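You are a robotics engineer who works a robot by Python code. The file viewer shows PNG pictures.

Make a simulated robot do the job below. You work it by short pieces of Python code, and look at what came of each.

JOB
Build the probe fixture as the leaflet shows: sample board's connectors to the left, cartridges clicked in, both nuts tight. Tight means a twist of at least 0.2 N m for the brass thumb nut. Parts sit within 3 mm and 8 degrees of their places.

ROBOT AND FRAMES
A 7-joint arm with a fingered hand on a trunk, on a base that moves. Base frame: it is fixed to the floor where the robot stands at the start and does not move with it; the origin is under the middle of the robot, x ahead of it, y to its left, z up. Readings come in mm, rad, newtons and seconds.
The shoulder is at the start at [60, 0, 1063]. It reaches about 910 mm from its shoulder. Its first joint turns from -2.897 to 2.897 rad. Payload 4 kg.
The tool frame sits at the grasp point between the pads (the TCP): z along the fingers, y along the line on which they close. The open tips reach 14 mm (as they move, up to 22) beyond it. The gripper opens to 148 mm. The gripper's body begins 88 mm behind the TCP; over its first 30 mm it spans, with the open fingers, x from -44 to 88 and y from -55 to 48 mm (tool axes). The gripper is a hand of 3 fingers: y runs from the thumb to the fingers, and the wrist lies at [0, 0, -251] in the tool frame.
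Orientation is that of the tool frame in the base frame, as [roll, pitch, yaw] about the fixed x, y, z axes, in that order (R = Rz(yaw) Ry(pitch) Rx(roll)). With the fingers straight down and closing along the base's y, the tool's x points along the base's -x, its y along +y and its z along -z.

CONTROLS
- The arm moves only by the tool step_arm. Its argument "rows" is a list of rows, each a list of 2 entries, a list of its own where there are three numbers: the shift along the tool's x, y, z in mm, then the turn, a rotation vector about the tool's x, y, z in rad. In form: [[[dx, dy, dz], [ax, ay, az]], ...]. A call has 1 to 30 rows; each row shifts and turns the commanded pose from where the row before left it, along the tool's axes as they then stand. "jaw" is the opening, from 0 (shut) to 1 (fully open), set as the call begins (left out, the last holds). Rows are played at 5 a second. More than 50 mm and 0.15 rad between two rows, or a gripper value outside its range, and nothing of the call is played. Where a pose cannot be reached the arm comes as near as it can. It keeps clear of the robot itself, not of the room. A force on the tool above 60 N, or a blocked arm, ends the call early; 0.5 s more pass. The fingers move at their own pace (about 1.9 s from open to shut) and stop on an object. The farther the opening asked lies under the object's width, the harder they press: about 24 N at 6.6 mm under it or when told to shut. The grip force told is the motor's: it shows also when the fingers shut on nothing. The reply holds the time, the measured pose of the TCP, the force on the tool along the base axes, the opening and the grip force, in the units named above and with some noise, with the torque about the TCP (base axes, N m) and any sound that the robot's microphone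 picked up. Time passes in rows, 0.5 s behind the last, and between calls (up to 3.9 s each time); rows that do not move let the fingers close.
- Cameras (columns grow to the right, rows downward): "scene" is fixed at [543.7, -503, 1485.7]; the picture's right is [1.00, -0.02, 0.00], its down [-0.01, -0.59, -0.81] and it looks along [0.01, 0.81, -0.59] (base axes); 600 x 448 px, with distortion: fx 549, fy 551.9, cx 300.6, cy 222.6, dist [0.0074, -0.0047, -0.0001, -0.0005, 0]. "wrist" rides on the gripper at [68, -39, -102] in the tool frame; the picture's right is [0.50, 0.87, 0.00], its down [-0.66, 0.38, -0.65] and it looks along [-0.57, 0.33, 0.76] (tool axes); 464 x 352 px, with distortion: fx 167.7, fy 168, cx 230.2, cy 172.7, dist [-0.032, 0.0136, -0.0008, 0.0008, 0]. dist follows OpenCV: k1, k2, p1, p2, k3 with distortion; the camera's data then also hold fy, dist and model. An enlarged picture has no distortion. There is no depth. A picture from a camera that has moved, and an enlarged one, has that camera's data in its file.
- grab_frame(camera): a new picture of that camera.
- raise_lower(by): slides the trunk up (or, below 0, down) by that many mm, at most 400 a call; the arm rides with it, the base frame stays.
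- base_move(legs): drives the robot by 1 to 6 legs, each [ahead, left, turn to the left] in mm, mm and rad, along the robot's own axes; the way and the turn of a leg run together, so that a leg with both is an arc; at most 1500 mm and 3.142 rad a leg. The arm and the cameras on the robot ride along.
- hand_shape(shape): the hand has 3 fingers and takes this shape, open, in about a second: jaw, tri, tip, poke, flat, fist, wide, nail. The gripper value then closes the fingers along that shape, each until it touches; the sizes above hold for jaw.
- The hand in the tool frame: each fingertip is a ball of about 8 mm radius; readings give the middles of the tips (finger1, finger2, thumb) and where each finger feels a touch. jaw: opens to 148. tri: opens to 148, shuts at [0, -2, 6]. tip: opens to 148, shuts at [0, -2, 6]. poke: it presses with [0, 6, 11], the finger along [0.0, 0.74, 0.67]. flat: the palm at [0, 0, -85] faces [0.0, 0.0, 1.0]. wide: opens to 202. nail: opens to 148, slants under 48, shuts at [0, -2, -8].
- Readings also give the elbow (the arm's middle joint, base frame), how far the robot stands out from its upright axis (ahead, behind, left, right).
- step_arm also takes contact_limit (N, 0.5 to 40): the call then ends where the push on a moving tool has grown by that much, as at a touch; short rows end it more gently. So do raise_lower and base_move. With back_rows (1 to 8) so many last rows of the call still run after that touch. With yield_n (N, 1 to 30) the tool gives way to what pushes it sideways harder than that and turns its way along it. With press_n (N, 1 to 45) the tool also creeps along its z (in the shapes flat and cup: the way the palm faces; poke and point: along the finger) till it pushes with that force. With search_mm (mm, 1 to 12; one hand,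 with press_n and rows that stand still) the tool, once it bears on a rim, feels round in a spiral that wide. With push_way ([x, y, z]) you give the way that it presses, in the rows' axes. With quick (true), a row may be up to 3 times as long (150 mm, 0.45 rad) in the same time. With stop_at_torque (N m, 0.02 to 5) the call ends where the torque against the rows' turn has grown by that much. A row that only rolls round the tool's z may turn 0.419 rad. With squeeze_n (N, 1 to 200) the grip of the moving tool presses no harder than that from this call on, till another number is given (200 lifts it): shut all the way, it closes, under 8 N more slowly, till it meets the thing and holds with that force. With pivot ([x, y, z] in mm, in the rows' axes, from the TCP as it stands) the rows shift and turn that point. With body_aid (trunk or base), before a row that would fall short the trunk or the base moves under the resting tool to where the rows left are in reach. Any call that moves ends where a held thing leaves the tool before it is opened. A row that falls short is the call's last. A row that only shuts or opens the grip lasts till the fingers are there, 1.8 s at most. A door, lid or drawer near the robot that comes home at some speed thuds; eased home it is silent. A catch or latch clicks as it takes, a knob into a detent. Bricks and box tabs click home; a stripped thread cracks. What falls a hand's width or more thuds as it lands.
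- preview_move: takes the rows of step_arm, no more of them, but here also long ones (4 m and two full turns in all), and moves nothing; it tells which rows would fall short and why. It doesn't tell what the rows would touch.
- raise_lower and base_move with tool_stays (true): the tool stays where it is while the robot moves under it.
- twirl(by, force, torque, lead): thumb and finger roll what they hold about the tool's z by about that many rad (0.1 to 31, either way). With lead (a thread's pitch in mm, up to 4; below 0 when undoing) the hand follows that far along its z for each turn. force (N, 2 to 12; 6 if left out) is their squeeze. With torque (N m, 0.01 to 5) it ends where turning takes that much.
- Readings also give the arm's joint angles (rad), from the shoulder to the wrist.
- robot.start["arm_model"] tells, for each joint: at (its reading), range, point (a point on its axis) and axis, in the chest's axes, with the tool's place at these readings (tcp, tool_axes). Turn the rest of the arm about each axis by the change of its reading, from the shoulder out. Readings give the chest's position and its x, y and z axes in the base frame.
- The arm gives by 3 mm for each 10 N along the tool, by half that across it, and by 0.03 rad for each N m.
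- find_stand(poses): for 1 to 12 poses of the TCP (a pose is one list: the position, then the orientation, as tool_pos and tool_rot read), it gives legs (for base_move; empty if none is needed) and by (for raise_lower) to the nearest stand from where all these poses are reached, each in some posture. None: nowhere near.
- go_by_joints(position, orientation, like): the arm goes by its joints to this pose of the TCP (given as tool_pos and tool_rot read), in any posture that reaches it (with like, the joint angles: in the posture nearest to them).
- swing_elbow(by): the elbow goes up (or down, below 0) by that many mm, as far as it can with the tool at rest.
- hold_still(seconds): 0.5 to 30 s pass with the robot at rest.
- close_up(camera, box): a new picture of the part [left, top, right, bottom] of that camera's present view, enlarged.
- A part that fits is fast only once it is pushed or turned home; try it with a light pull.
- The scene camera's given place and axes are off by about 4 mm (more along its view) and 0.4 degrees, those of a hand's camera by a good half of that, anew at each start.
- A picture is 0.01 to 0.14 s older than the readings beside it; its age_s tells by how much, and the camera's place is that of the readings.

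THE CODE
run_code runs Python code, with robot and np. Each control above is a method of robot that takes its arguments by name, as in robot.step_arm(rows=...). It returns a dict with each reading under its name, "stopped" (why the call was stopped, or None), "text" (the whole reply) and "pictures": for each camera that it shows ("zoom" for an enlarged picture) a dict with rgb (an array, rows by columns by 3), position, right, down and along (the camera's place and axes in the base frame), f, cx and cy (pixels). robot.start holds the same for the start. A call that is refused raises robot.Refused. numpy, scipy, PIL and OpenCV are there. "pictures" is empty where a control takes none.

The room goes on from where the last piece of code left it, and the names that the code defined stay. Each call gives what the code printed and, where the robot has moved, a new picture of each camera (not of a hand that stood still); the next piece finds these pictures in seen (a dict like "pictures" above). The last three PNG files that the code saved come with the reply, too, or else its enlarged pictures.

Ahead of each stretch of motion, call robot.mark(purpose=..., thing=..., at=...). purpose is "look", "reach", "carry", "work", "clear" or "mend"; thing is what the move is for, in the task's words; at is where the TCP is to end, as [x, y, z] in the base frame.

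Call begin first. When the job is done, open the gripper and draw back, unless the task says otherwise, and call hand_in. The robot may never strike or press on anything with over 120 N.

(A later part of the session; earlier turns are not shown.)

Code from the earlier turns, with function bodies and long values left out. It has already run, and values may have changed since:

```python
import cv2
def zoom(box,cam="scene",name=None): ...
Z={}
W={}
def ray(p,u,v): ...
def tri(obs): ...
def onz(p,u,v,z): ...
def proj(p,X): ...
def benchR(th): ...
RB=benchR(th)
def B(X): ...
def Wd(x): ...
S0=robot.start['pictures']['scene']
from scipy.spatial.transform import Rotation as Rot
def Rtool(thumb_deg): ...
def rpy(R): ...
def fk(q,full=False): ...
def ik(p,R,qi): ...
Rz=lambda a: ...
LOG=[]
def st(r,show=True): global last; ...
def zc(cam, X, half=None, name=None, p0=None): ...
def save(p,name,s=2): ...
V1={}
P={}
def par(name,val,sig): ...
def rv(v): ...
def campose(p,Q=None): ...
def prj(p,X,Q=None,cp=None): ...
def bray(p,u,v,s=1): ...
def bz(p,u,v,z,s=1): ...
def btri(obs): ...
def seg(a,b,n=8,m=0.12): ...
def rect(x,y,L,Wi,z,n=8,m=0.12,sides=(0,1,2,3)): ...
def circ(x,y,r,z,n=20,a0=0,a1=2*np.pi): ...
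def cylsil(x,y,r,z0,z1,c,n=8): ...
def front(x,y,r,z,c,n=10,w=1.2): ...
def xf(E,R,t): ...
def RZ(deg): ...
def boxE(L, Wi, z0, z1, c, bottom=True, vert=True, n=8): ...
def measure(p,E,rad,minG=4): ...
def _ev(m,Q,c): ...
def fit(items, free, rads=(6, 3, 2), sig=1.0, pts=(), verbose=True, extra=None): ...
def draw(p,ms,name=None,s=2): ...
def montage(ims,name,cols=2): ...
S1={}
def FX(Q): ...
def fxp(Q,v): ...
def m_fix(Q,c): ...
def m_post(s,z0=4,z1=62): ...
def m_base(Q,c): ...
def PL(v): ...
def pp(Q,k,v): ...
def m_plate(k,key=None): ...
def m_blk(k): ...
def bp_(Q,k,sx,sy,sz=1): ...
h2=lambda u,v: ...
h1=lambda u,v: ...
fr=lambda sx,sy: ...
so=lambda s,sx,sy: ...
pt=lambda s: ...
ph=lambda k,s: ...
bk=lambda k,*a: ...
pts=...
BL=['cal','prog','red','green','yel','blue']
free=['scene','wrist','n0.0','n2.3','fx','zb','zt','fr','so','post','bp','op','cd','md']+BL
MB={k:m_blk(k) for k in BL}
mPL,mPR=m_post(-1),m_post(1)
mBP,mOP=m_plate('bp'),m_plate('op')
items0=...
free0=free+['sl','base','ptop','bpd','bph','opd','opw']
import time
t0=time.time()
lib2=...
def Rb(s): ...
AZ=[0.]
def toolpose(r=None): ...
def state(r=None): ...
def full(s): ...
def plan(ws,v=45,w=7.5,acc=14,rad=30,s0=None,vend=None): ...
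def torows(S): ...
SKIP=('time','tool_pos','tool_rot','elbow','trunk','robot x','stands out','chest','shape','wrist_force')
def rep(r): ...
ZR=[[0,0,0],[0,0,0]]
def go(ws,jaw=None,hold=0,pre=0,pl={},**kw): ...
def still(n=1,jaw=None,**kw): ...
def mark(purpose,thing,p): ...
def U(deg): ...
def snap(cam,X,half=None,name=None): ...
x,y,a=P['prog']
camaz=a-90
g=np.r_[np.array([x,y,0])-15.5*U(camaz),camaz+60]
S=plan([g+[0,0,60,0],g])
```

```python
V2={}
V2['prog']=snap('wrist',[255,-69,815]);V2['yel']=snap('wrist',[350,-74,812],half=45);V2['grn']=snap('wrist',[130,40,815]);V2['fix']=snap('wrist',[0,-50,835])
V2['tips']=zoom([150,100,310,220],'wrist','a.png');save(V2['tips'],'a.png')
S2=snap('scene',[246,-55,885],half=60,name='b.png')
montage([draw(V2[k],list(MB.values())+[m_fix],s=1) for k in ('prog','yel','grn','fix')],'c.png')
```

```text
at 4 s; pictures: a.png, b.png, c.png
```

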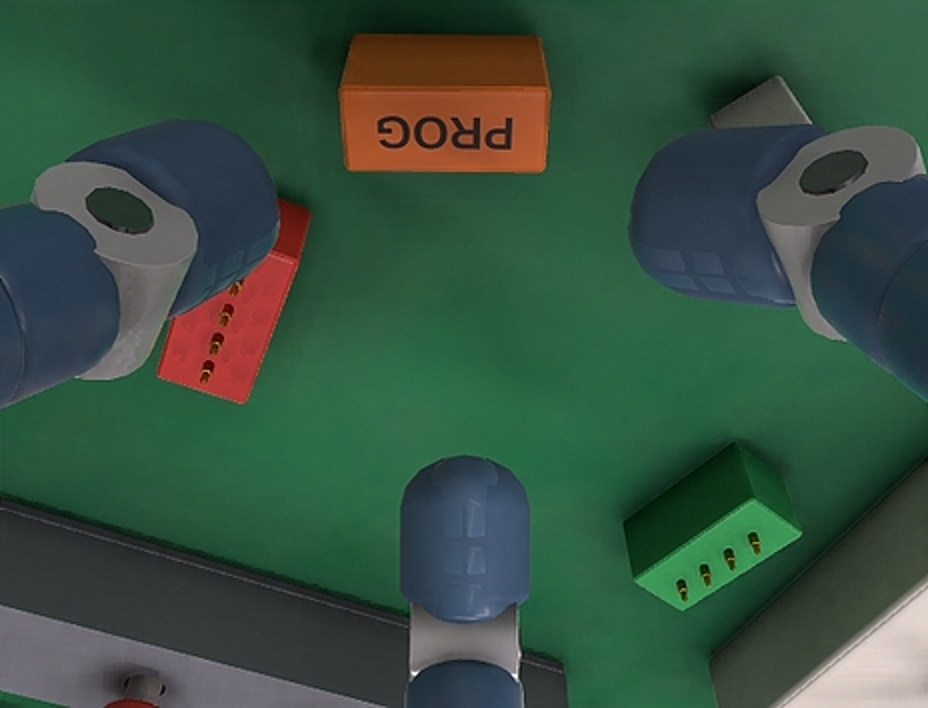

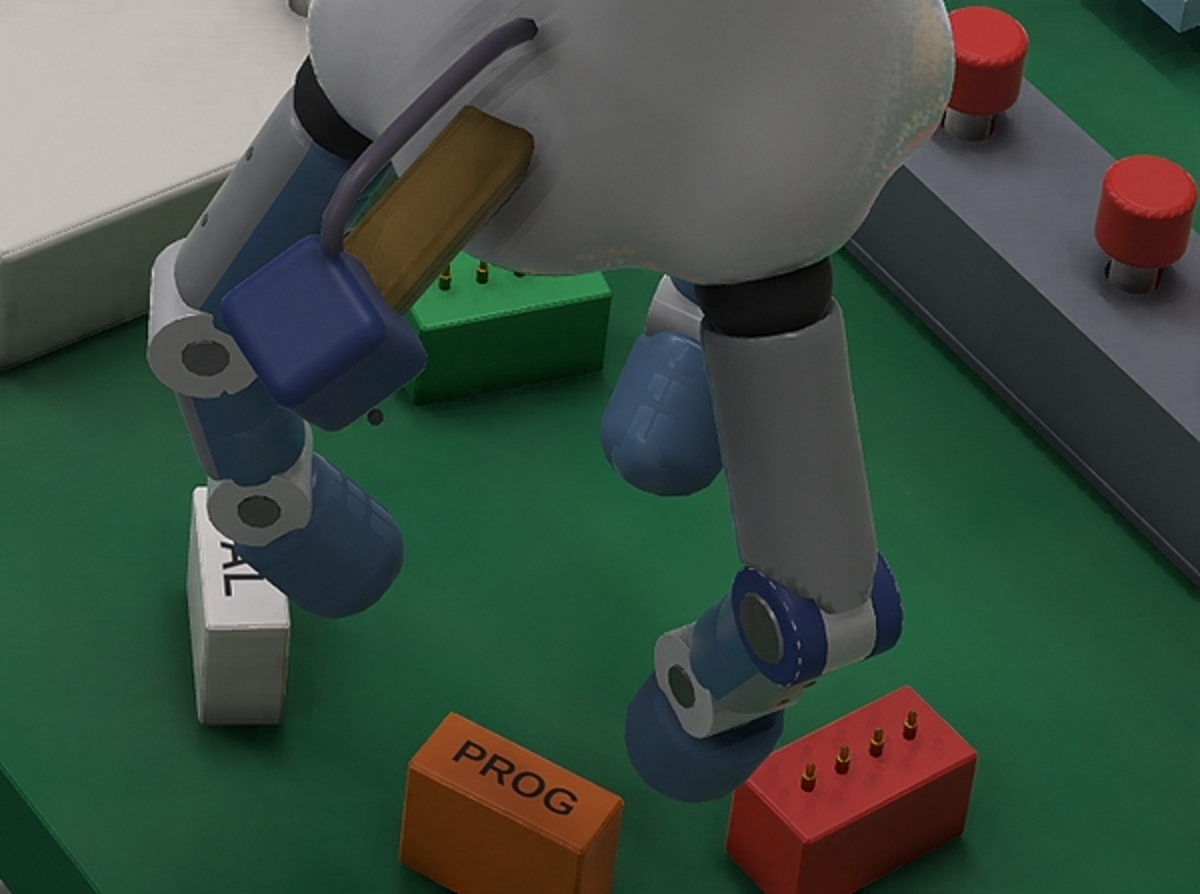

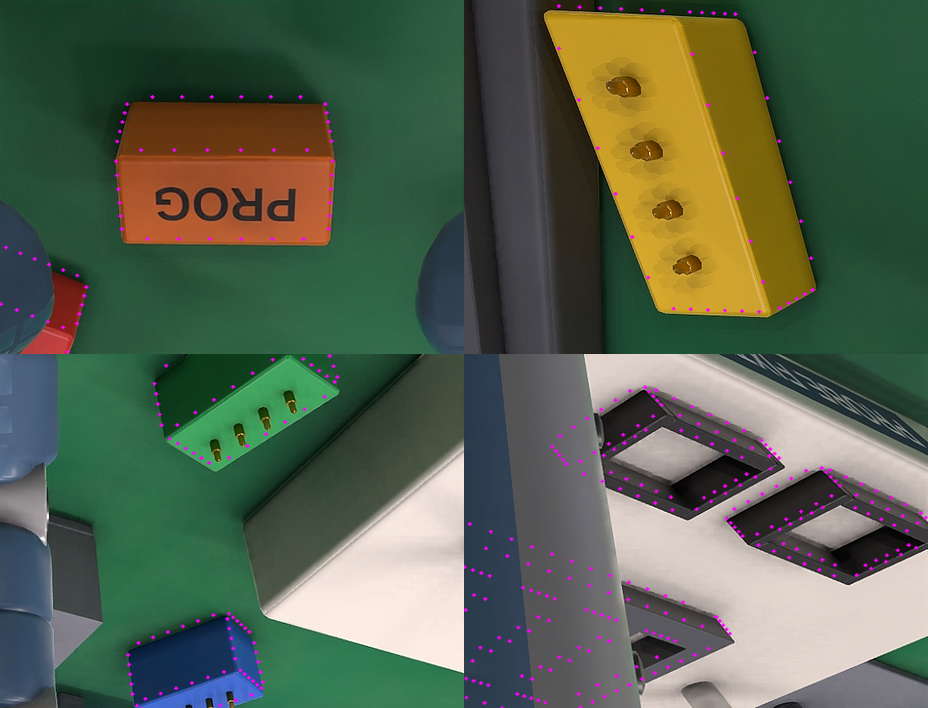

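```python
def maskpoly(p,poly):
    m=np.zeros(p['rgb'].shape[:2],np.uint8) if p.get('mask') is None else p['mask'].astype(np.uint8)
    cv2.fillPoly(m,[np.array(poly,np.int32)],1);p['mask']=m.astype(bool)
maskpoly(V2['fix'],[(0,0),(135,0),(185,354),(0,354)])
items1=items0+[(V2['prog'],MB['prog']),(V2['yel'],MB['yel']),(V2['grn'],MB['green']),(V2['grn'],MB['blue']),(V2['fix'],m_fix)]
hb=[(np.array(prj(Z['j'],pp(P,'bp',[0,0,0]))))]
Rr,tt=PL(P['bp'])
for u,v in [(233,196),(307,168),(301,253),(376,224)]: print(Rr.T@(bz(Z['j'],u,v,tt[2])-tt))
par('bph',[-7,29,-15,15,4.7],[4,4,3,3,1])
free1=free0+['n4.5']
fit(items1,free1,rads=(9,4,2),sig=1.5)
Wf=dict(seen['wrist']);Wf['cam']='wrist';Wf['t']=4.5;V2['tips']['cam']='wrist';V2['tips']['t']=4.5
p,R=toolpose()
for n,o in dict(pip1=[(Wf,339,151),(S2,205,356,2)],dip1=[(V2['tips'],832,172,2),(S2,258,511,2)],pipT=[(Wf,110,149),(S2,759,626,2)],dipT=[(V2['tips'],119,209,2),(S2,681,685,2)]).items():
    X,e=btri(o);x=R.T@(X-p);u=np.array([.866,.5,0]) if n[-1]=='1' else np.array([0,-1,0]);print(n,x,e,'r',x@u)
```

```text
[ -7.78 -16.06   0.  ]
[-8.06 16.09  0.  ]
[ 28.01 -15.95   0.  ]
[27.89 16.13  0.  ]
n 2875 median px 0.14
  scene [ -3.48  -2.35   2.05  -5.02   3.56 -14.74] +- [1.61 1.47 1.91 0.75 1.32 1.11]
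  wrist [ 1.66  0.9   0.95  3.3  -4.43 -1.04] +- [1.03 1.21 1.57 0.74 1.09 1.3 ]
  n0.0 [ 0.21  0.07 -0.15 -0.56 -0.51  0.01] +- [0.29 0.29 0.26 0.58 0.63 0.6 ]
  n2.3 [-0.09  0.03  0.43  0.31  0.16 -0.38] +- [0.25 0.24 0.23 0.57 0.64 0.52]
  fx [ 1.84 -0.27  0.68] +- [1.08 1.07 0.1 ]
  zb [831.41] +- [1.6]
  zt [801.72] +- [1.61]
  fr [103.41  51.6    6.63] +- [0.2  0.15 0.09]
  so [ 29.92 -63.83  38.35  20.55  32.85  14.88   6.66] +- [0.06 0.11 0.13 0.08 0.18 0.14 0.08]
  post [84.81  3.94 78.08] +- [0.13 0.06 0.2 ]
  bp [ 49.54 179.83   0.7  821.2 ] +- [1.26 1.23 0.12 1.64]
  op [-180.24  177.22    0.7   818.82] +- [1.32 1.28 0.13 1.71]
  cd [35.69 17.67 18.46] +- [0.08 0.08 0.11]
  md [31.7  13.74 22.86] +- [0.1  0.09 0.15]
  cal [192.34 -80.82 -28.25] +- [1.13 1.13 0.34]
  prog [254.13 -68.7   26.11] +- [1.17 1.18 0.28]
  red [274.12 -15.99  92.04] +- [1.22 1.22 0.43]
  green [154.28  -2.53  75.96] +- [1.15 1.14 0.39]
  yel [348.54 -74.28 114.32] +- [1.24 1.25 0.22]
  blue [ 91.4  111.11  63.22] +- [1.2  1.18 0.44]
  sl [22.93 18.99 36.79] +- [0.07 0.15 0.15]
  base [226.43 133.97 -18.78] +- [0.47 0.35 0.17]
  ptop [2.91] +- [0.12]
  bpd [209.63  57.89   7.88   4.64] +- [0.35 0.24 0.18 0.11]
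  bph [ -7.98  27.95 -15.96  15.96   4.45] +- [0.18 0.18 0.18 0.19 0.08]
  opd [209.73  57.72   5.63   4.68] +- [0.47 0.29 0.19 0.13]
  opw [79.86 29.96] +- [0.46 0.39]
  n4.5 [-0.07 -0.09 -0.19 -0.39  0.46  0.22] +- [0.22 0.21 0.22 0.58 0.63 0.53]
pip1 [ 57.31  20.92 -44.72] [0.09 0.09] r 60.08725693863755
dip1 [ 48.46  16.8  -12.17] [0.16 0.16] r 50.366364102562684
pipT [ 11.95 -60.05 -45.4 ] [0.04 0.04] r 60.05427080500319
dipT [ 11.   -43.64 -16.28] [0.14 0.14] r 43.63989399524674
at 4 s; pictures: none, as the robot has not moved
```

```python
x,y,a=P['prog'];camaz=a-90
g=np.r_[np.array([x,y,0])-14.5*U(camaz),camaz+60];g[2]=P['zt'][0]+22.9-6+5.7
print(g);mark('reach','orange PROG module',g)
r=go([g],pl=dict(v=20,acc=8))
```

```text
[247.75 -55.68 824.32  -3.89]
t 5.8 state [250.23 -54.8  825.    -4.03   0.28  -0.05] F [ 0.38 -0.55  0.4 ] stopped: None
   ft_torque: [0.0, 0.01, -0.04] | gripper_width: 56.7 | grip_force: 0.0 | fingertips: [[31.3, 17.7, 5.4], [-31.5, 17.7, 5.9], [-0.3, -36.4, 5.7]] | joint angles: [0.408, 0.532, -0.244, 2.101, 0.248, 0.531, -2.334] | joints allow a turn about the tool's z of: [6.109, -1.92]
at 6 s; pictures: scene, wrist
```

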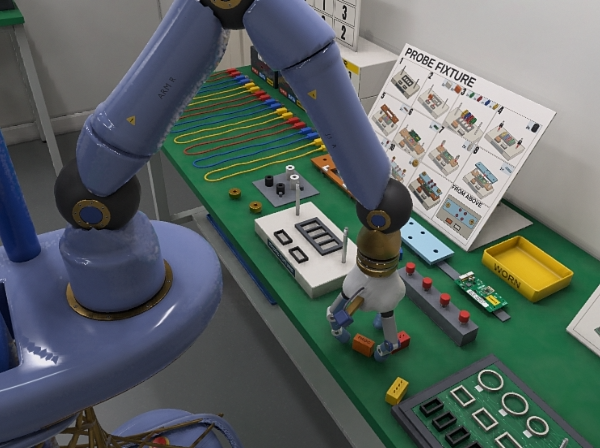

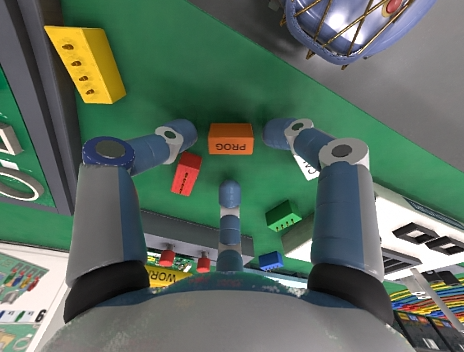

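```python
g1=robot.grab_frame(camera='wrist');print(g1['text'],g1.keys())
def camtool(p,r):
    Rt=Rot.from_euler('xyz',r['tool_rot']).as_matrix();Rn=np.stack([p['right'],p['down'],p['along']],1)
    return Rt.T@(p['position']-np.array(r['tool_pos'])),Rt.T@Rn
np.set_printoptions(precision=4)
for p,r in [(robot.start['pictures']['wrist'],robot.start),(V1['fix'],LOG[0]),(V2['prog'],LOG[1]),(seen['wrist'],LOG[2]),(g1['pictures']['wrist'],LOG[2]),(last['pictures'].get('wrist',seen['wrist']),LOG[2])]:
    a,b=camtool(p,r);print(a,b.T.ravel(),p['position'])
np.set_printoptions(precision=2)
print(last['pictures'].keys())
```

```text
taken dict_keys(['stopped', 'text', 'taken', 'pictures'])
[  68.8768  -38.978  -102.2622] [ 0.5     0.866   0.0008 -0.6554  0.379  -0.6533 -0.566   0.3262  0.757 ] [ 269.5 -143.2 1182.6]
[  67.9195  -37.0429 -102.346 ] [ 0.499   0.8666 -0.0001 -0.656   0.3776 -0.6535 -0.5663  0.3261  0.7569] [ 528.8  114.6 1182.2]
[  68.3916  -38.3213 -102.8043] [ 0.5009  0.8655  0.0013 -0.6531  0.379  -0.6556 -0.5678  0.3274  0.7552] [619.   33.8 967.6]
[  68.3522  -39.5205 -101.0196] [ 0.5018  0.865  -0.0004 -0.6544  0.3793 -0.6543 -0.5658  0.3286  0.7563] [620.7  30.1 925.7]
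[  68.3522  -39.5205 -101.0196] [ 0.5018  0.865  -0.0004 -0.6544  0.3793 -0.6543 -0.5658  0.3286  0.7563] [620.7  30.1 925.7]
[  68.3522  -39.5205 -101.0196] [ 0.5018  0.865  -0.0004 -0.6544  0.3793 -0.6543 -0.5658  0.3286  0.7563] [620.7  30.1 925.7]
dict_keys([])
at 6 s; pictures: none, as the robot has not moved
```

```python
CMD=np.array([250.0,-54.8,824.6,-3.99,0.21,-0.28])
V3={}
V3['prog']=snap('wrist',[255,-69,815]);V3['red']=snap('wrist',[274,-16,812]);V3['grn']=snap('wrist',[130,40,815])
V3['tips']=snap('wrist',[255,-69,818],half=70)
r=still(1,jaw=32)
V4=snap('wrist',[255,-69,818],half=60,name='a.png');S4=snap('scene',[250,-60,835],name='b.png')
```

```text
t 7.1 state [250.14 -54.75 825.1   -4.03   0.28  -0.05] F [0.36 0.03 0.4 ] stopped: None
   mean force: [0.1, -0.23, 0.15] | ft_torque: [0.0, 0.03, 0.01] | gripper_width: 32.4 | grip_force: 7.2 | fingertips: [[13.7, 16.4, 3.9], [-5.4, 2.4, -1.8], [-0.3, -23.3, 5.7]] | touch: [[12.6, 11.2, 4.2], [0.3, 0.6, -1.9], [0.3, -19.4, 4.3]] | joint angles: [0.408, 0.532, -0.244, 2.101, 0.248, 0.531, -2.334] | joints allow a turn about the tool's z of: [6.109, -1.92]
at 7 s; pictures: scene, wrist, a.png, b.png
```

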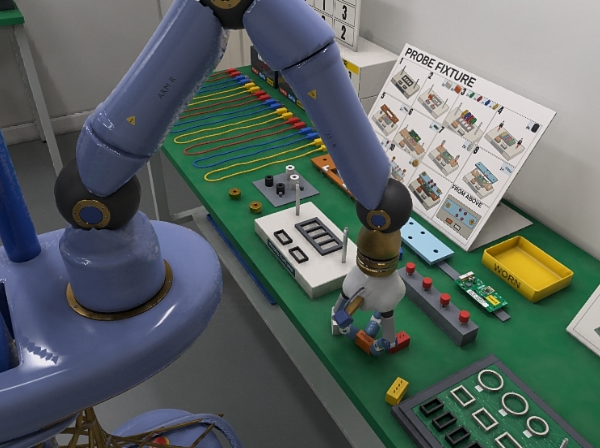

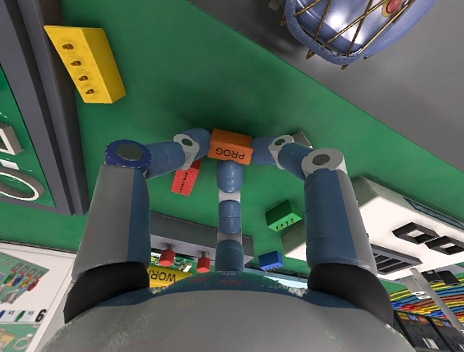

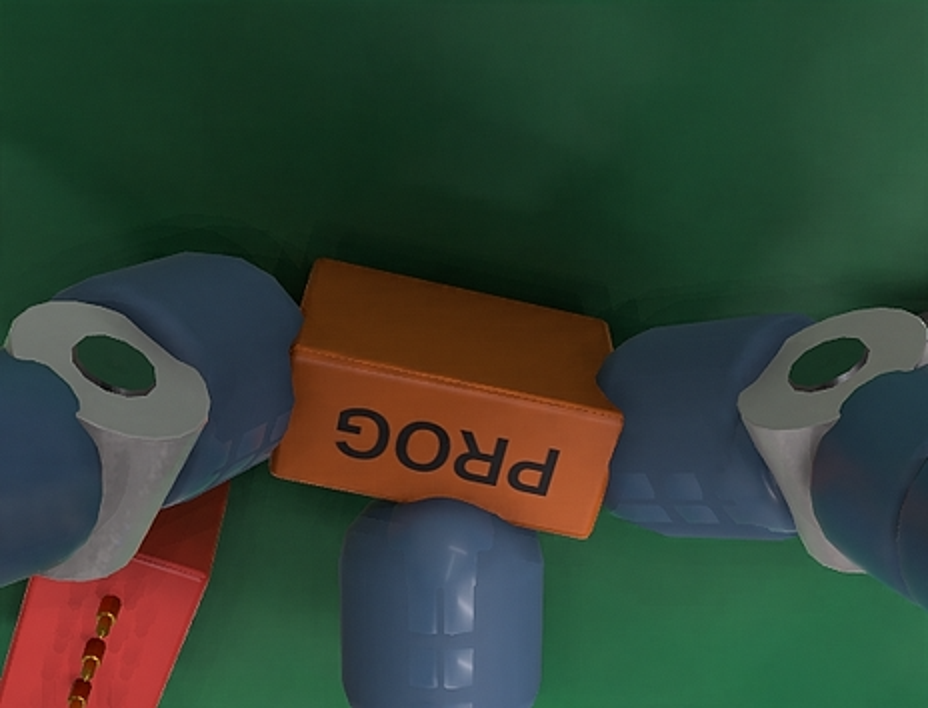

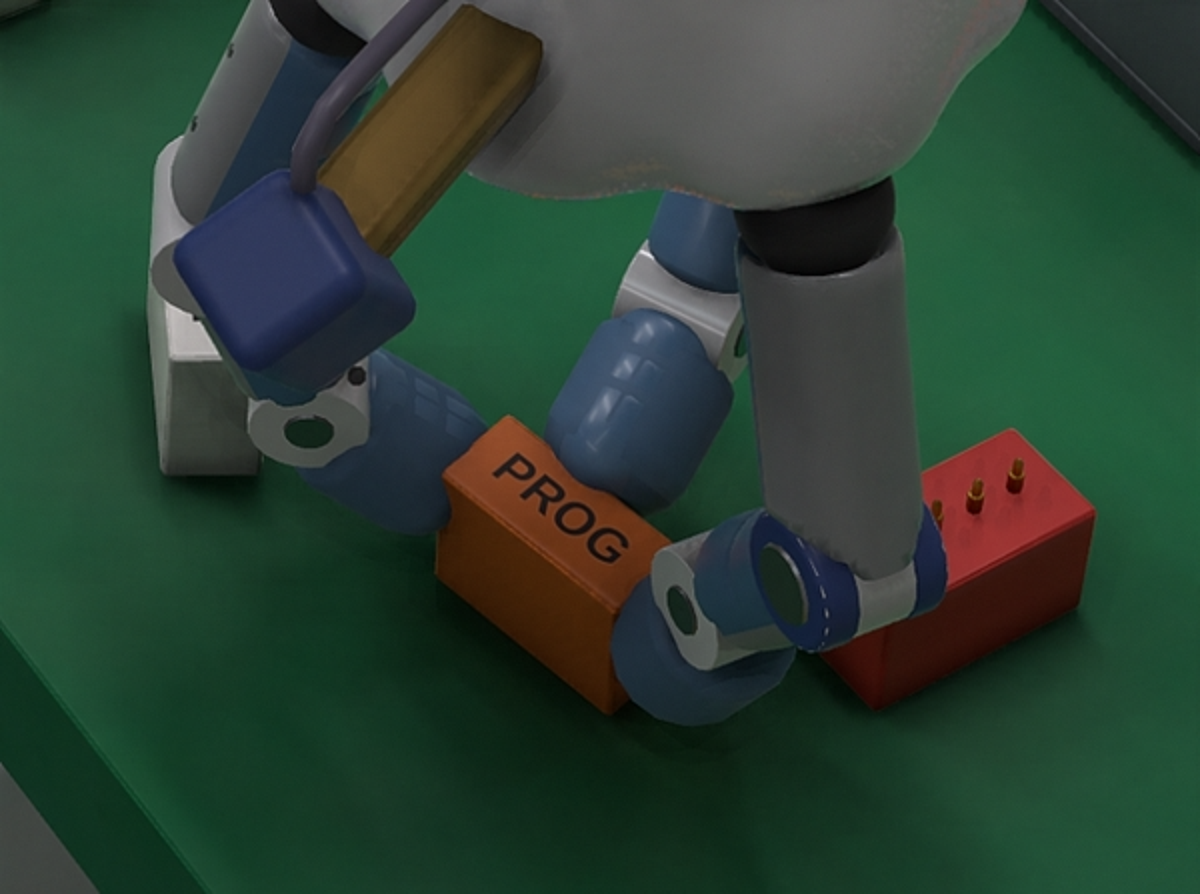

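```python
def fmask(p,dil=4):
    h=cv2.cvtColor(cv2.GaussianBlur(p['rgb'],(0,0),1.2),cv2.COLOR_RGB2HSV).astype(int)
    m=((h[...,0]>96)&(h[...,0]<120)&(h[...,1]>70)&(h[...,1]<175)).astype(np.uint8)
    m=cv2.morphologyEx(m,cv2.MORPH_OPEN,np.ones((7,7),np.uint8));m=cv2.dilate(m,np.ones((2*dil+1,2*dil+1),np.uint8)).astype(bool)
    p['mask']=m if p.get('mask') is None else m|p['mask'];return p
def H6(v): return rv(np.radians([v[4],v[5],0]))@RZ(v[3]),np.array(v[:3])
def m_held(key,dk):
    def m(Q,c):
        L,Wi,h=Q[dk];R,t=H6(Q[key]);E,M=boxE(L,Wi,0,h,R.T@(c-t),n=10);return xf(E,R,t),M
    return m
def hp(key,dk,sx,sy,sz):
    def f(Q):
        L,Wi,h=Q[dk];R,t=H6(Q[key]);return R@np.array([sx*L/2,sy*Wi/2,sz*h])+t
    return f
for p in list(V3.values())+[V4,S4]: fmask(p)
items2=items1+[(V3['prog'],MB['prog']),(V3['red'],MB['red']),(V3['grn'],MB['green']),(V3['grn'],MB['blue'])]
free2=free1+['n5.8']
fit(items2,free2,rads=(7,3,2),sig=1.5,verbose=False)
for k in ['scene','wrist','fx','zb','zt','prog','cal','n0.0','n2.3','n4.5','n5.8']:print(k,P[k])
par('h',[252,-63,P['zt'][0],12,0,0],[20,20,20,30,20,20])
hh=lambda *a:hp('h','md',*a)
fit([],['h'],pts=[(V4,hh(1,-1,0),h2(320,259)),(V4,hh(-1,-1,0),h2(609,322)),(V4,hh(1,1,1),h2(270,477)),(V4,hh(-1,1,1),h2(590,541)),(S4,hh(-1,1,1),h2(511,416)),(S4,hh(1,-1,0),h2(609,714)),(S4,hh(-1,-1,0),h2(436,572))],rads=(4,))
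mh=m_held('h','md');fit([(V4,mh),(S4,mh)],['h','n7.1'],rads=(5,3,2))
montage([draw(V4,[mh],s=1),draw(S4,[mh],s=1)],'a.png')
```

```text
scene [ -3.58  -2.16   0.63  -5.24   4.39 -14.15]
wrist [ 1.12  0.88  0.69  3.28 -5.06 -0.47]
fx [2.65 0.2  0.63]
zb [831.16]
zt [801.44]
prog [255.13 -68.56  25.91]
cal [193.27 -80.62 -28.31]
n0.0 [ 0.16  0.02 -0.16 -0.61 -0.39 -0.06]
n2.3 [-0.03 -0.09  0.41  0.06  0.08 -0.58]
n4.5 [ 0.04 -0.37 -0.35 -0.79  0.39 -0.05]
n5.8 [-0.12  0.4   0.18  0.76  0.04  0.49]
n 14 median px 0.61
  h [252.31 -61.9  803.25  13.53   5.77   4.12] +- [0.23 0.26 0.48 0.65 0.76 0.78]
n 66 median px 0.17
  h [252.43 -62.29 804.17  13.33   5.9    3.49] +- [0.3  0.24 0.42 0.51 0.26 0.79]
  n7.1 [-0.13  0.36  0.3   0.55  0.07  0.2 ] +- [0.15 0.21 0.21 0.77 0.76 0.79]
at 7 s; pictures: a.png
```

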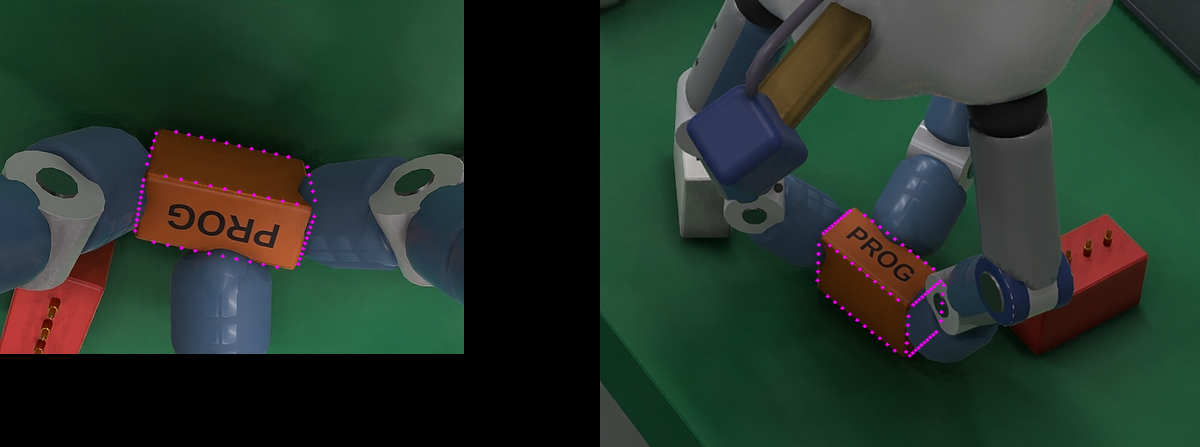

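```python
lib3=r'''
def pose2state(p,R):
    z=R[:,2];ax=np.cross([0,0,-1.],z);n=np.linalg.norm(ax);w=ax/(n+1e-12)*np.arctan2(n,-z[2])
    y=rv(-w)@R[:,1];a=np.degrees(np.arctan2(-y[1],-y[0]));a+=360*np.round((CMD[3]-a)/360)
    return np.r_[p,a,np.degrees(w[:2])]
def state(r=None): return pose2state(*toolpose(r))
def rep(r):
    st(r,False);s=state()
    print('t',r['time'],'state',s,'err',s-CMD,'F',RB.T@np.array(r['wrist_force']),'stopped:',r['stopped'])
    print('   '+' | '.join(l for l in r['text'].split('\n') if not l.startswith(SKIP)))
    return r
def go(ws,jaw=None,hold=0,pre=0,pl={},**kw):
    global CMD
    S=plan(ws,s0=CMD,**pl);rows=[ZR]*pre+torows(S)+[ZR]*hold
    if jaw is not None: kw['jaw']=float(jaw)/148
    while rows:
        r=robot.step_arm(rows=rows[:30],**kw);rows=rows[30:]
        if r['stopped']: break
    CMD=S[-1].copy()
    if r['stopped']: CMD=state(r);print('CMD reset')
    return rep(r)
def inhand(Rh,t,tp=None):
    p,R=tp or toolpose();return R.T@Rh,R.T@(t-p)
def toolfor(G,Rh,t):
    R=Rh@G[0].T;return pose2state(t-R@G[1],R)
def corr(Rh,t,Rt,tt):
    # the commanded pose that takes a held thing from its seen pose to the wanted one
    dR=Rt@Rh.T;s=state();p=tt+dR@(s[:3]-t);return pose2state(CMD[:3]+p-s[:3],dR@Rb(CMD))
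def up(s,dz): return full(s)+np.array([0,0,dz,0,0,0])
def via(s,x,y,z): s=full(s).copy();s[:3]=x,y,z;return s
'''
open('lib3.py','w').write(lib3);exec(lib3)
G=inhand(*H6(P['h']));print(G[1])
Rf,tf=FX(P);sock=fxp(P,[-30,-64,0])
g=toolfor(G,Rf,sock+[0,0,7+7]);print(g)
mark('carry','orange PROG module',g)
r=go([up(CMD,45),via((CMD+g)/2,150,-95,895),via(g,30,-88,895),up(g,20),g],hold=2,pl=dict(v=42,acc=12,rad=40))
```

```text
[ 7.46 -2.8  20.89]
[-27.97 -53.95 865.02 -16.72  -6.26  -2.22]
t 10.4 state [-31.19 -51.56 866.6  -16.73  -6.27  -2.33] err [-3.22  2.39  1.58 -0.01 -0.01 -0.11] F [ 0.45 -0.02 -1.2 ] stopped: None
   mean force: [0.03, -0.16, -0.17] | ft_torque: [0.02, 0.01, 0.0] | gripper_width: 32.7 | grip_force: 3.8 | fingertips: [[21.5, 13.3, 6.0], [-16.4, 8.6, 3.8], [0.1, -26.0, 5.7]] | touch: [[19.1, 8.3, 5.7], -, [3.3, -19.6, 6.0]] | joint angles: [-0.346, 0.356, -0.185, 2.211, 0.068, 0.695, -1.166] | joints allow a turn about the tool's z of: [5.061, -2.967]
at 10 s; pictures: scene, wrist
```

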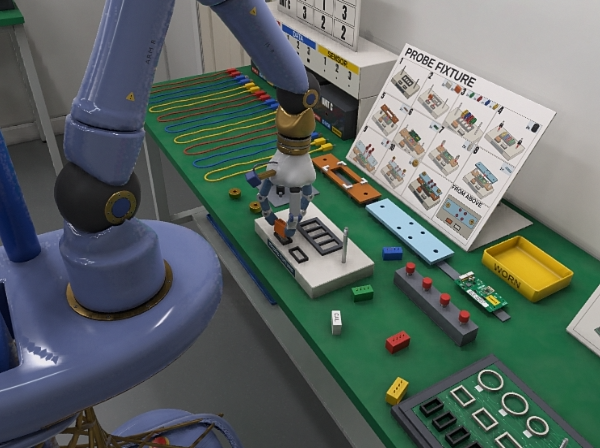

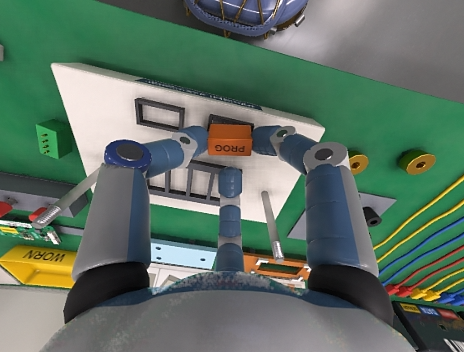

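```python
for l in LOG: print(l['time'],l['chest position'],l['trunk travel left (down, up)'],l['robot x, y, heading'])
V5={}
V5['h']=fmask(snap('wrist',[-27,-66,848],half=55,name='a.png'));V5['s']=fmask(snap('wrist',[25,-70,835]));V5['f']=fmask(snap('wrist',[-25,0,835],half=50));V5['p']=fmask(snap('wrist',[-82,0,860],half=45))
S5=fmask(snap('scene',[-15,-50,850],name='b.png'))
montage([draw(V5[k],[m_fix,mPL],s=1) for k in V5],'c.png')
```

```text
2.3 [223.8, 108.7, 1062.8] [-498.0, 92.0] [226.4, 110.8, 0.504]
4.5 [224.0, 108.8, 1062.8] [-498.0, 92.0] [226.2, 110.6, 0.502]
5.8 [224.0, 108.8, 1062.8] [-498.0, 92.0] [226.2, 110.6, 0.502]
7.1 [224.1, 108.8, 1062.8] [-498.0, 92.0] [226.2, 110.6, 0.502]
10.4 [224.0, 108.9, 1062.6] [-498.0, 92.0] [226.2, 110.6, 0.502]
at 10 s; pictures: a.png, b.png, c.png
```

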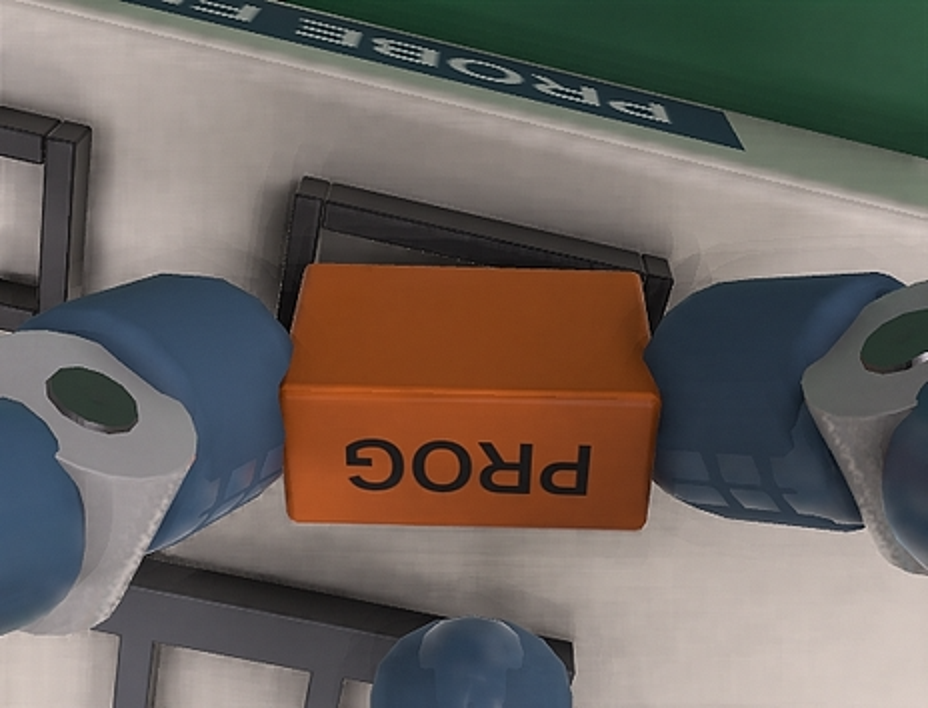

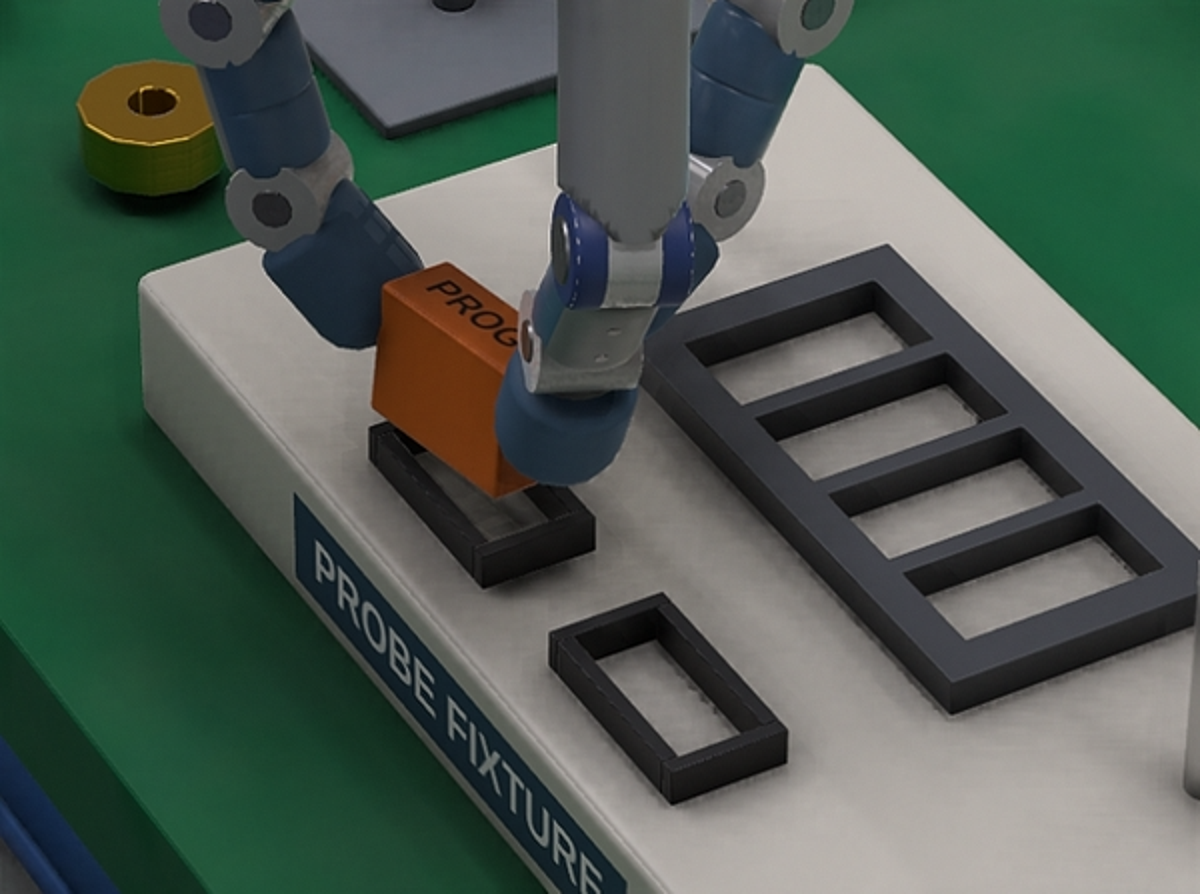

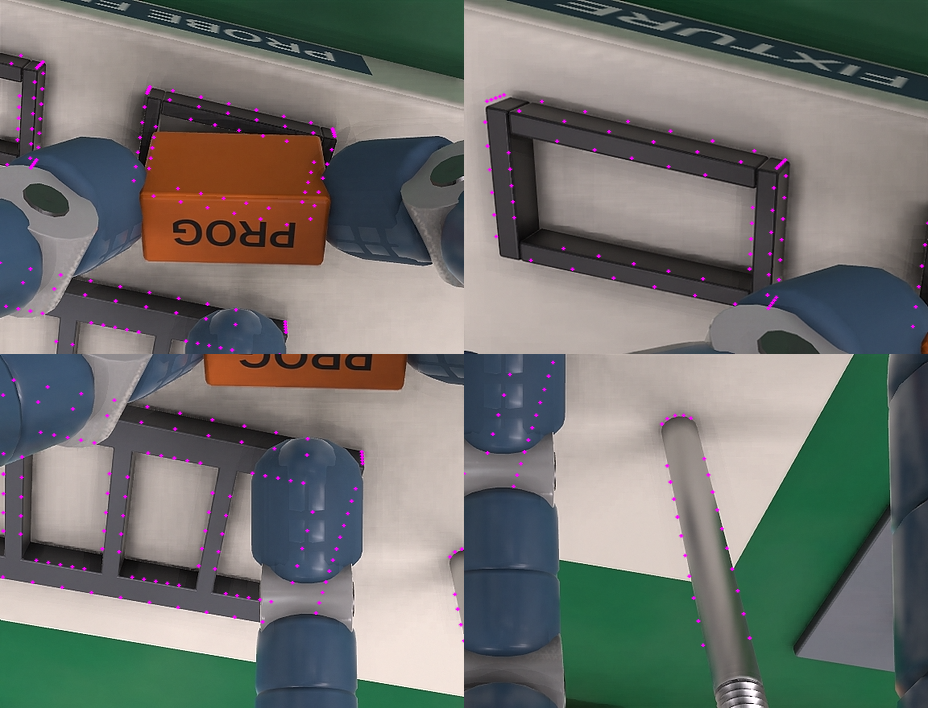

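```python
lib4=r'''
FU=[np.array([.866,.5,0]),np.array([-.866,.5,0]),np.array([0,-1.,0])]
def chain(tip,u,slant=20):
    ez=np.array([0,0,1.]);b=33*u-95*ez;d=-np.sin(np.radians(slant))*u+np.cos(np.radians(slant))*ez;dip=tip-23.4*d
    v=dip-b;D=np.linalg.norm(v);v/=D;a=min(57,(57**2-33**2+D*D)/(2*D));o=u-(u@v)*v;o/=np.linalg.norm(o)
    return [b,b+a*v+np.sqrt(max(0,57**2-a*a))*o,dip,tip]
def hull(p,X,dil=3):
    c,R=campose(p);X=X[((X-c)@R)[:,2]>5]
    m=np.zeros(p['rgb'].shape[:2],np.uint8)
    if len(X)>2:
        cv2.fillConvexPoly(m,cv2.convexHull(np.clip(prj(p,X),-5000,5000).astype(np.int32)),1)
    return cv2.dilate(m,np.ones((2*dil+1,2*dil+1),np.uint8)).astype(bool)
_i=np.arange(60)+.5;SPH=np.stack([np.sqrt(1-(1-_i/30)**2)*np.cos(2.4*_i),np.sqrt(1-(1-_i/30)**2)*np.sin(2.4*_i),1-_i/30],1)
def handmask(p,which=(0,1,2),parts=(0,1,2),body=True):
    t,R=p['tp'];m=np.zeros(p['rgb'].shape[:2],bool)
    for i in which:
        ch=chain(p['tips'][i],FU[i])
        for j,(r0,r1) in enumerate([(15,16),(16,14),(14,6)]):
            if j in parts: m|=hull(p,np.vstack([ch[j]+r0*SPH,ch[j+1]+r1*SPH])@R.T+t)
    if body:
        if p['cam']=='scene':
            m|=hull(p,np.vstack([SPH*[52,52,25]+[0,0,-108],SPH*48+[0,0,-260]])@R.T+t);m|=hull(p,np.vstack([SPH*20+[78,-45,-116],SPH*12+[30,-17,-135]])@R.T+t)
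    return m
def view(p,*masks,base=True):
    q=dict(p);m=p['mask'].copy() if (p.get('mask') is not None and base) else np.zeros(p['rgb'].shape[:2],bool)
    for k in masks: m|=k
    q['mask']=m;return q
def boxpts(R,t,L,Wi,z0,z1): return np.array([(a*L/2,b*Wi/2,z) for a in(-1,1) for b in(-1,1) for z in(z0,z1)])@R.T+t
def dmask(p,ms,s=1):
    q=dict(p);im=p['rgb'].copy()
    if p.get('mask') is not None:
        e=cv2.morphologyEx(p['mask'].astype(np.uint8),cv2.MORPH_GRADIENT,np.ones((2,2),np.uint8))>0;im[e]=(255,255,0)
    q['rgb']=im;return draw(q,ms,s=s)
'''
open('lib4.py','w').write(lib4);exec(lib4)
par('h',[-30,-68,847,12,-8,0],[20,20,20,30,20,20])
fit([],['h'],pts=[(V5['h'],hh(1,-1,0),h2(306,265)),(V5['h'],hh(-1,-1,0),h2(639,272)),(V5['h'],hh(1,1,1),h2(288,522)),(V5['h'],hh(-1,1,1),h2(645,530)),(S5,hh(-1,1,1),h2(446,262)),(S5,hh(1,-1,0),h2(494,499)),(S5,hh(-1,-1,0),h2(372,404)),(S5,hh(-1,-1,1),h2(383,284))],rads=(4,))
def occ(p): return view(p,handmask(p),hull(p,boxpts(*H6(P['h']),32,14,0,23)))
O5=[occ(p) for p in V5.values()]
items3=items2+[(O5[0],m_fix),(O5[1],m_fix),(O5[2],m_fix),(O5[3],mPL)]
free3=free2+['n10.4']
fit(items3,free3,rads=(5,2.5),sig=1.5,verbose=False)
for k in ['scene','wrist','fx','zb','zt','so','sl','md','cd','post','cal','n0.0','n2.3','n4.5','n5.8','n10.4']:print(k,P[k])
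S5h=view(S5,handmask(S5,(2,),(0,1)))
fit([(V5['h'],mh),(S5h,mh)],['h'],rads=(5,3,2))
print('socket',fxp(P,[-P['so'][0],P['so'][1],0]),P['fx'][2])
montage([dmask(V5['h'],[mh]),dmask(S5h,[mh]),dmask(O5[0],[m_fix]),dmask(O5[2],[m_fix])],'a.png')
```

```text
n 16 median px 0.44
  h [-27.19 -66.4  844.79  11.97  -6.71  -1.84] +- [0.15 0.17 0.25 0.57 0.69 0.66]
scene [ -2.91  -1.81   0.29  -5.12   4.36 -14.03]
wrist [ 0.64  0.9   1.17  3.33 -5.07 -0.15]
fx [2.82 0.87 0.63]
zb [830.7]
zt [800.97]
so [ 29.97 -63.94  38.38  20.59  33.03  14.95   6.72]
sl [22.98 18.99 36.88]
md [31.71 13.78 22.84]
cd [35.76 17.78 18.49]
post [84.94  3.95 78.23]
cal [193.58 -80.02 -28.3 ]
n0.0 [ 0.11  0.05 -0.12 -0.54 -0.47  0.2 ]
n2.3 [ 0.01 -0.12  0.53  0.11 -0.07 -0.44]
n4.5 [ 0.15 -0.41 -0.36 -0.83  0.36  0.12]
n5.8 [-0.23  0.55  0.18  0.73  0.12  0.11]
n10.4 [-0.   -0.1  -0.09 -0.05  0.14 -0.23]
n 82 median px 0.22
  h [-26.53 -66.41 844.91  11.74  -6.78  -2.06] +- [0.14 0.08 0.13 0.38 0.23 0.46]
socket [-26.45 -63.4  830.7 ] 0.6319471715876677
at 10 s; pictures: a.png
```

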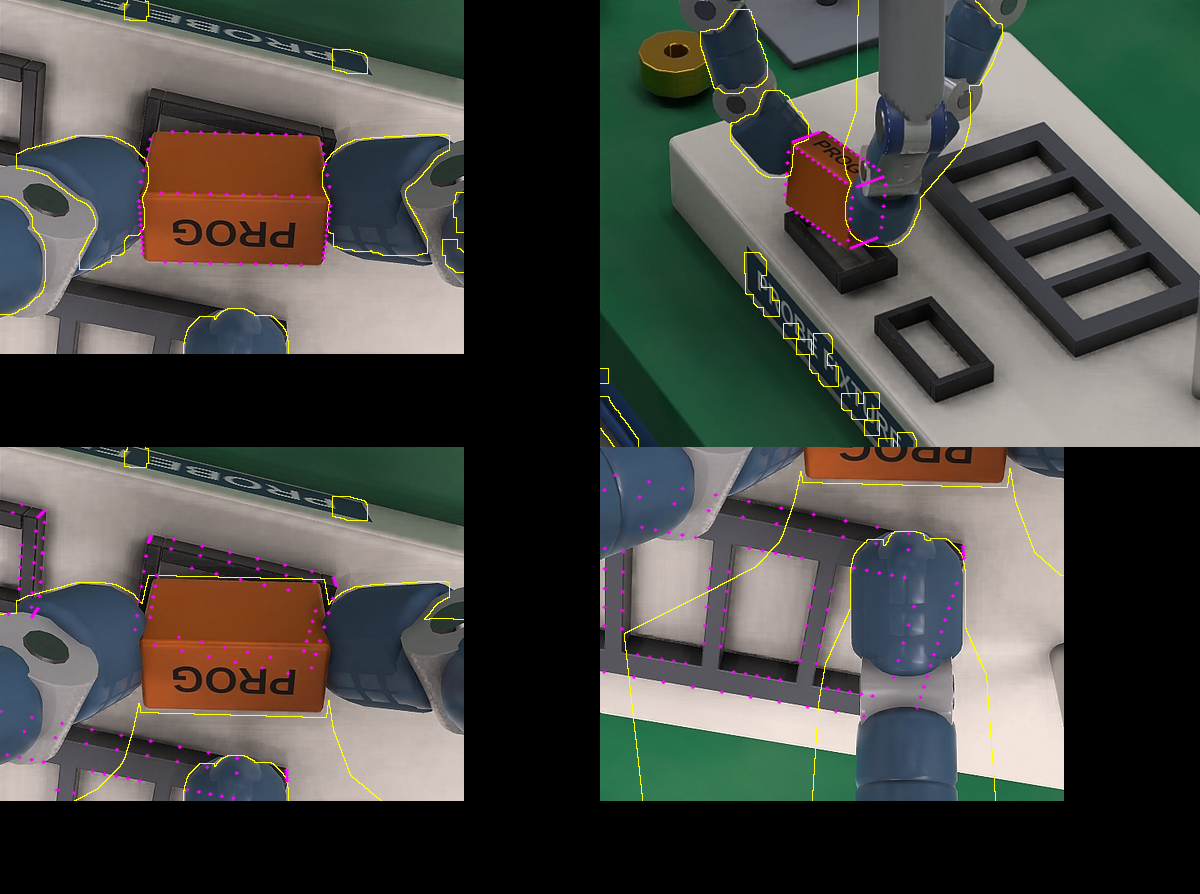

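```python
Rf,tf=FX(P);sock=fxp(P,[-30,-64,0])
G=inhand(*H6(P['h']))
g=corr(*H6(P['h']),Rf,sock+[0,0,7+2.5]);print(g)
r=go([g],hold=2,pl=dict(v=20,w=4,acc=8))
def blkstate(Rh,t):
    z=Rh[:,2];ax=np.cross([0,0,1.],z);n=np.linalg.norm(ax);w=ax/(n+1e-12)*np.arctan2(n,z[2]);x=rv(-w)@Rh[:,0]
    return np.r_[t,np.degrees(np.arctan2(x[1],x[0])),np.degrees(w[:2])]
def predict(G):
    p,R=toolpose();return blkstate(R@G[0],p+R@G[1])
def look_blk(G,dk,refs,rads=(8,4,2),extra=[],scene=True,name='a.png',fm=fmask,thumbparts=(0,1)):
    # measures the held block against the fixture, in both cameras
    v=predict(G);par('h',v,[10,10,10,15,15,15]);L,Wi,h=P[dk];m=m_held('h',dk)
    c=v[:3]+[0,0,h/2];w=fm(snap('wrist',c,half=42));its=[(w,m)]
    if scene:
        s=fm(snap('scene',c));s=view(s,handmask(s,(0,1,2),(0,1)) if scene==2 else handmask(s,(2,),thumbparts));its.append((s,m))
    fit(its,['h'],rads=rads,verbose=False)
    k='n%.1f'%last['time'];bp=boxpts(*H6(P['h']),L+1,Wi+1,0,h+(6 if dk=='cd' else 0));ri=[]
    for X,mm in refs:
        q=snap('wrist',X,half=45);ri.append((view(q,handmask(q),hull(q,bp),*[hull(q,e) for e in extra]),mm))
    ri.append((view(w,handmask(w),hull(w,bp),*[hull(w,e) for e in extra]),m_fix))
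    fit(ri,[k],rads=(6,2.5),verbose=False);fit(its,['h'],rads=rads[1:],verbose=False)
    print('pred',v,'\nseen',P['h'],'noise',P[k])
    montage([dmask(p,[mm]) for p,mm in its+ri[:2]],name)
    return its,ri
its,ri=look_blk(G,'md',[([25,-66,835],m_fix),([-10,0,835],m_fix)])
print('socket',sock)
```

```text
[-24.68 -53.15 862.07 -27.84   0.48  -0.25]
t 12.5 state [-25.78 -51.67 863.   -28.21   0.52  -0.24] err [-1.1   1.48  0.93 -0.36  0.04  0.01] F [-0.07 -0.76 -0.6 ] stopped: None
   mean force: [0.02, -0.07, -0.21] | ft_torque: [0.0, 0.0, -0.02] | gripper_width: 33.1 | grip_force: 6.7 | fingertips: [[21.5, 13.3, 6.0], [-14.6, 7.9, 2.5], [-0.3, -25.7, 5.8]] | touch: [[17.3, 8.0, 5.7], -, [3.4, -20.2, 5.8]] | joint angles: [-0.354, 0.298, -0.216, 2.325, 0.12, 0.518, -1.033] | joints allow a turn about the tool's z of: [5.061, -3.142]
pred [-24.48 -64.34 839.53   0.29   0.07   0.12] 
seen [-25.   -64.25 837.68   0.95  -2.19   0.09] noise [ 0.63 -0.66  0.11 -0.4  -1.73 -0.15]
socket [-26.47 -63.46 830.7 ]
at 13 s; pictures: scene, wrist, a.png
```

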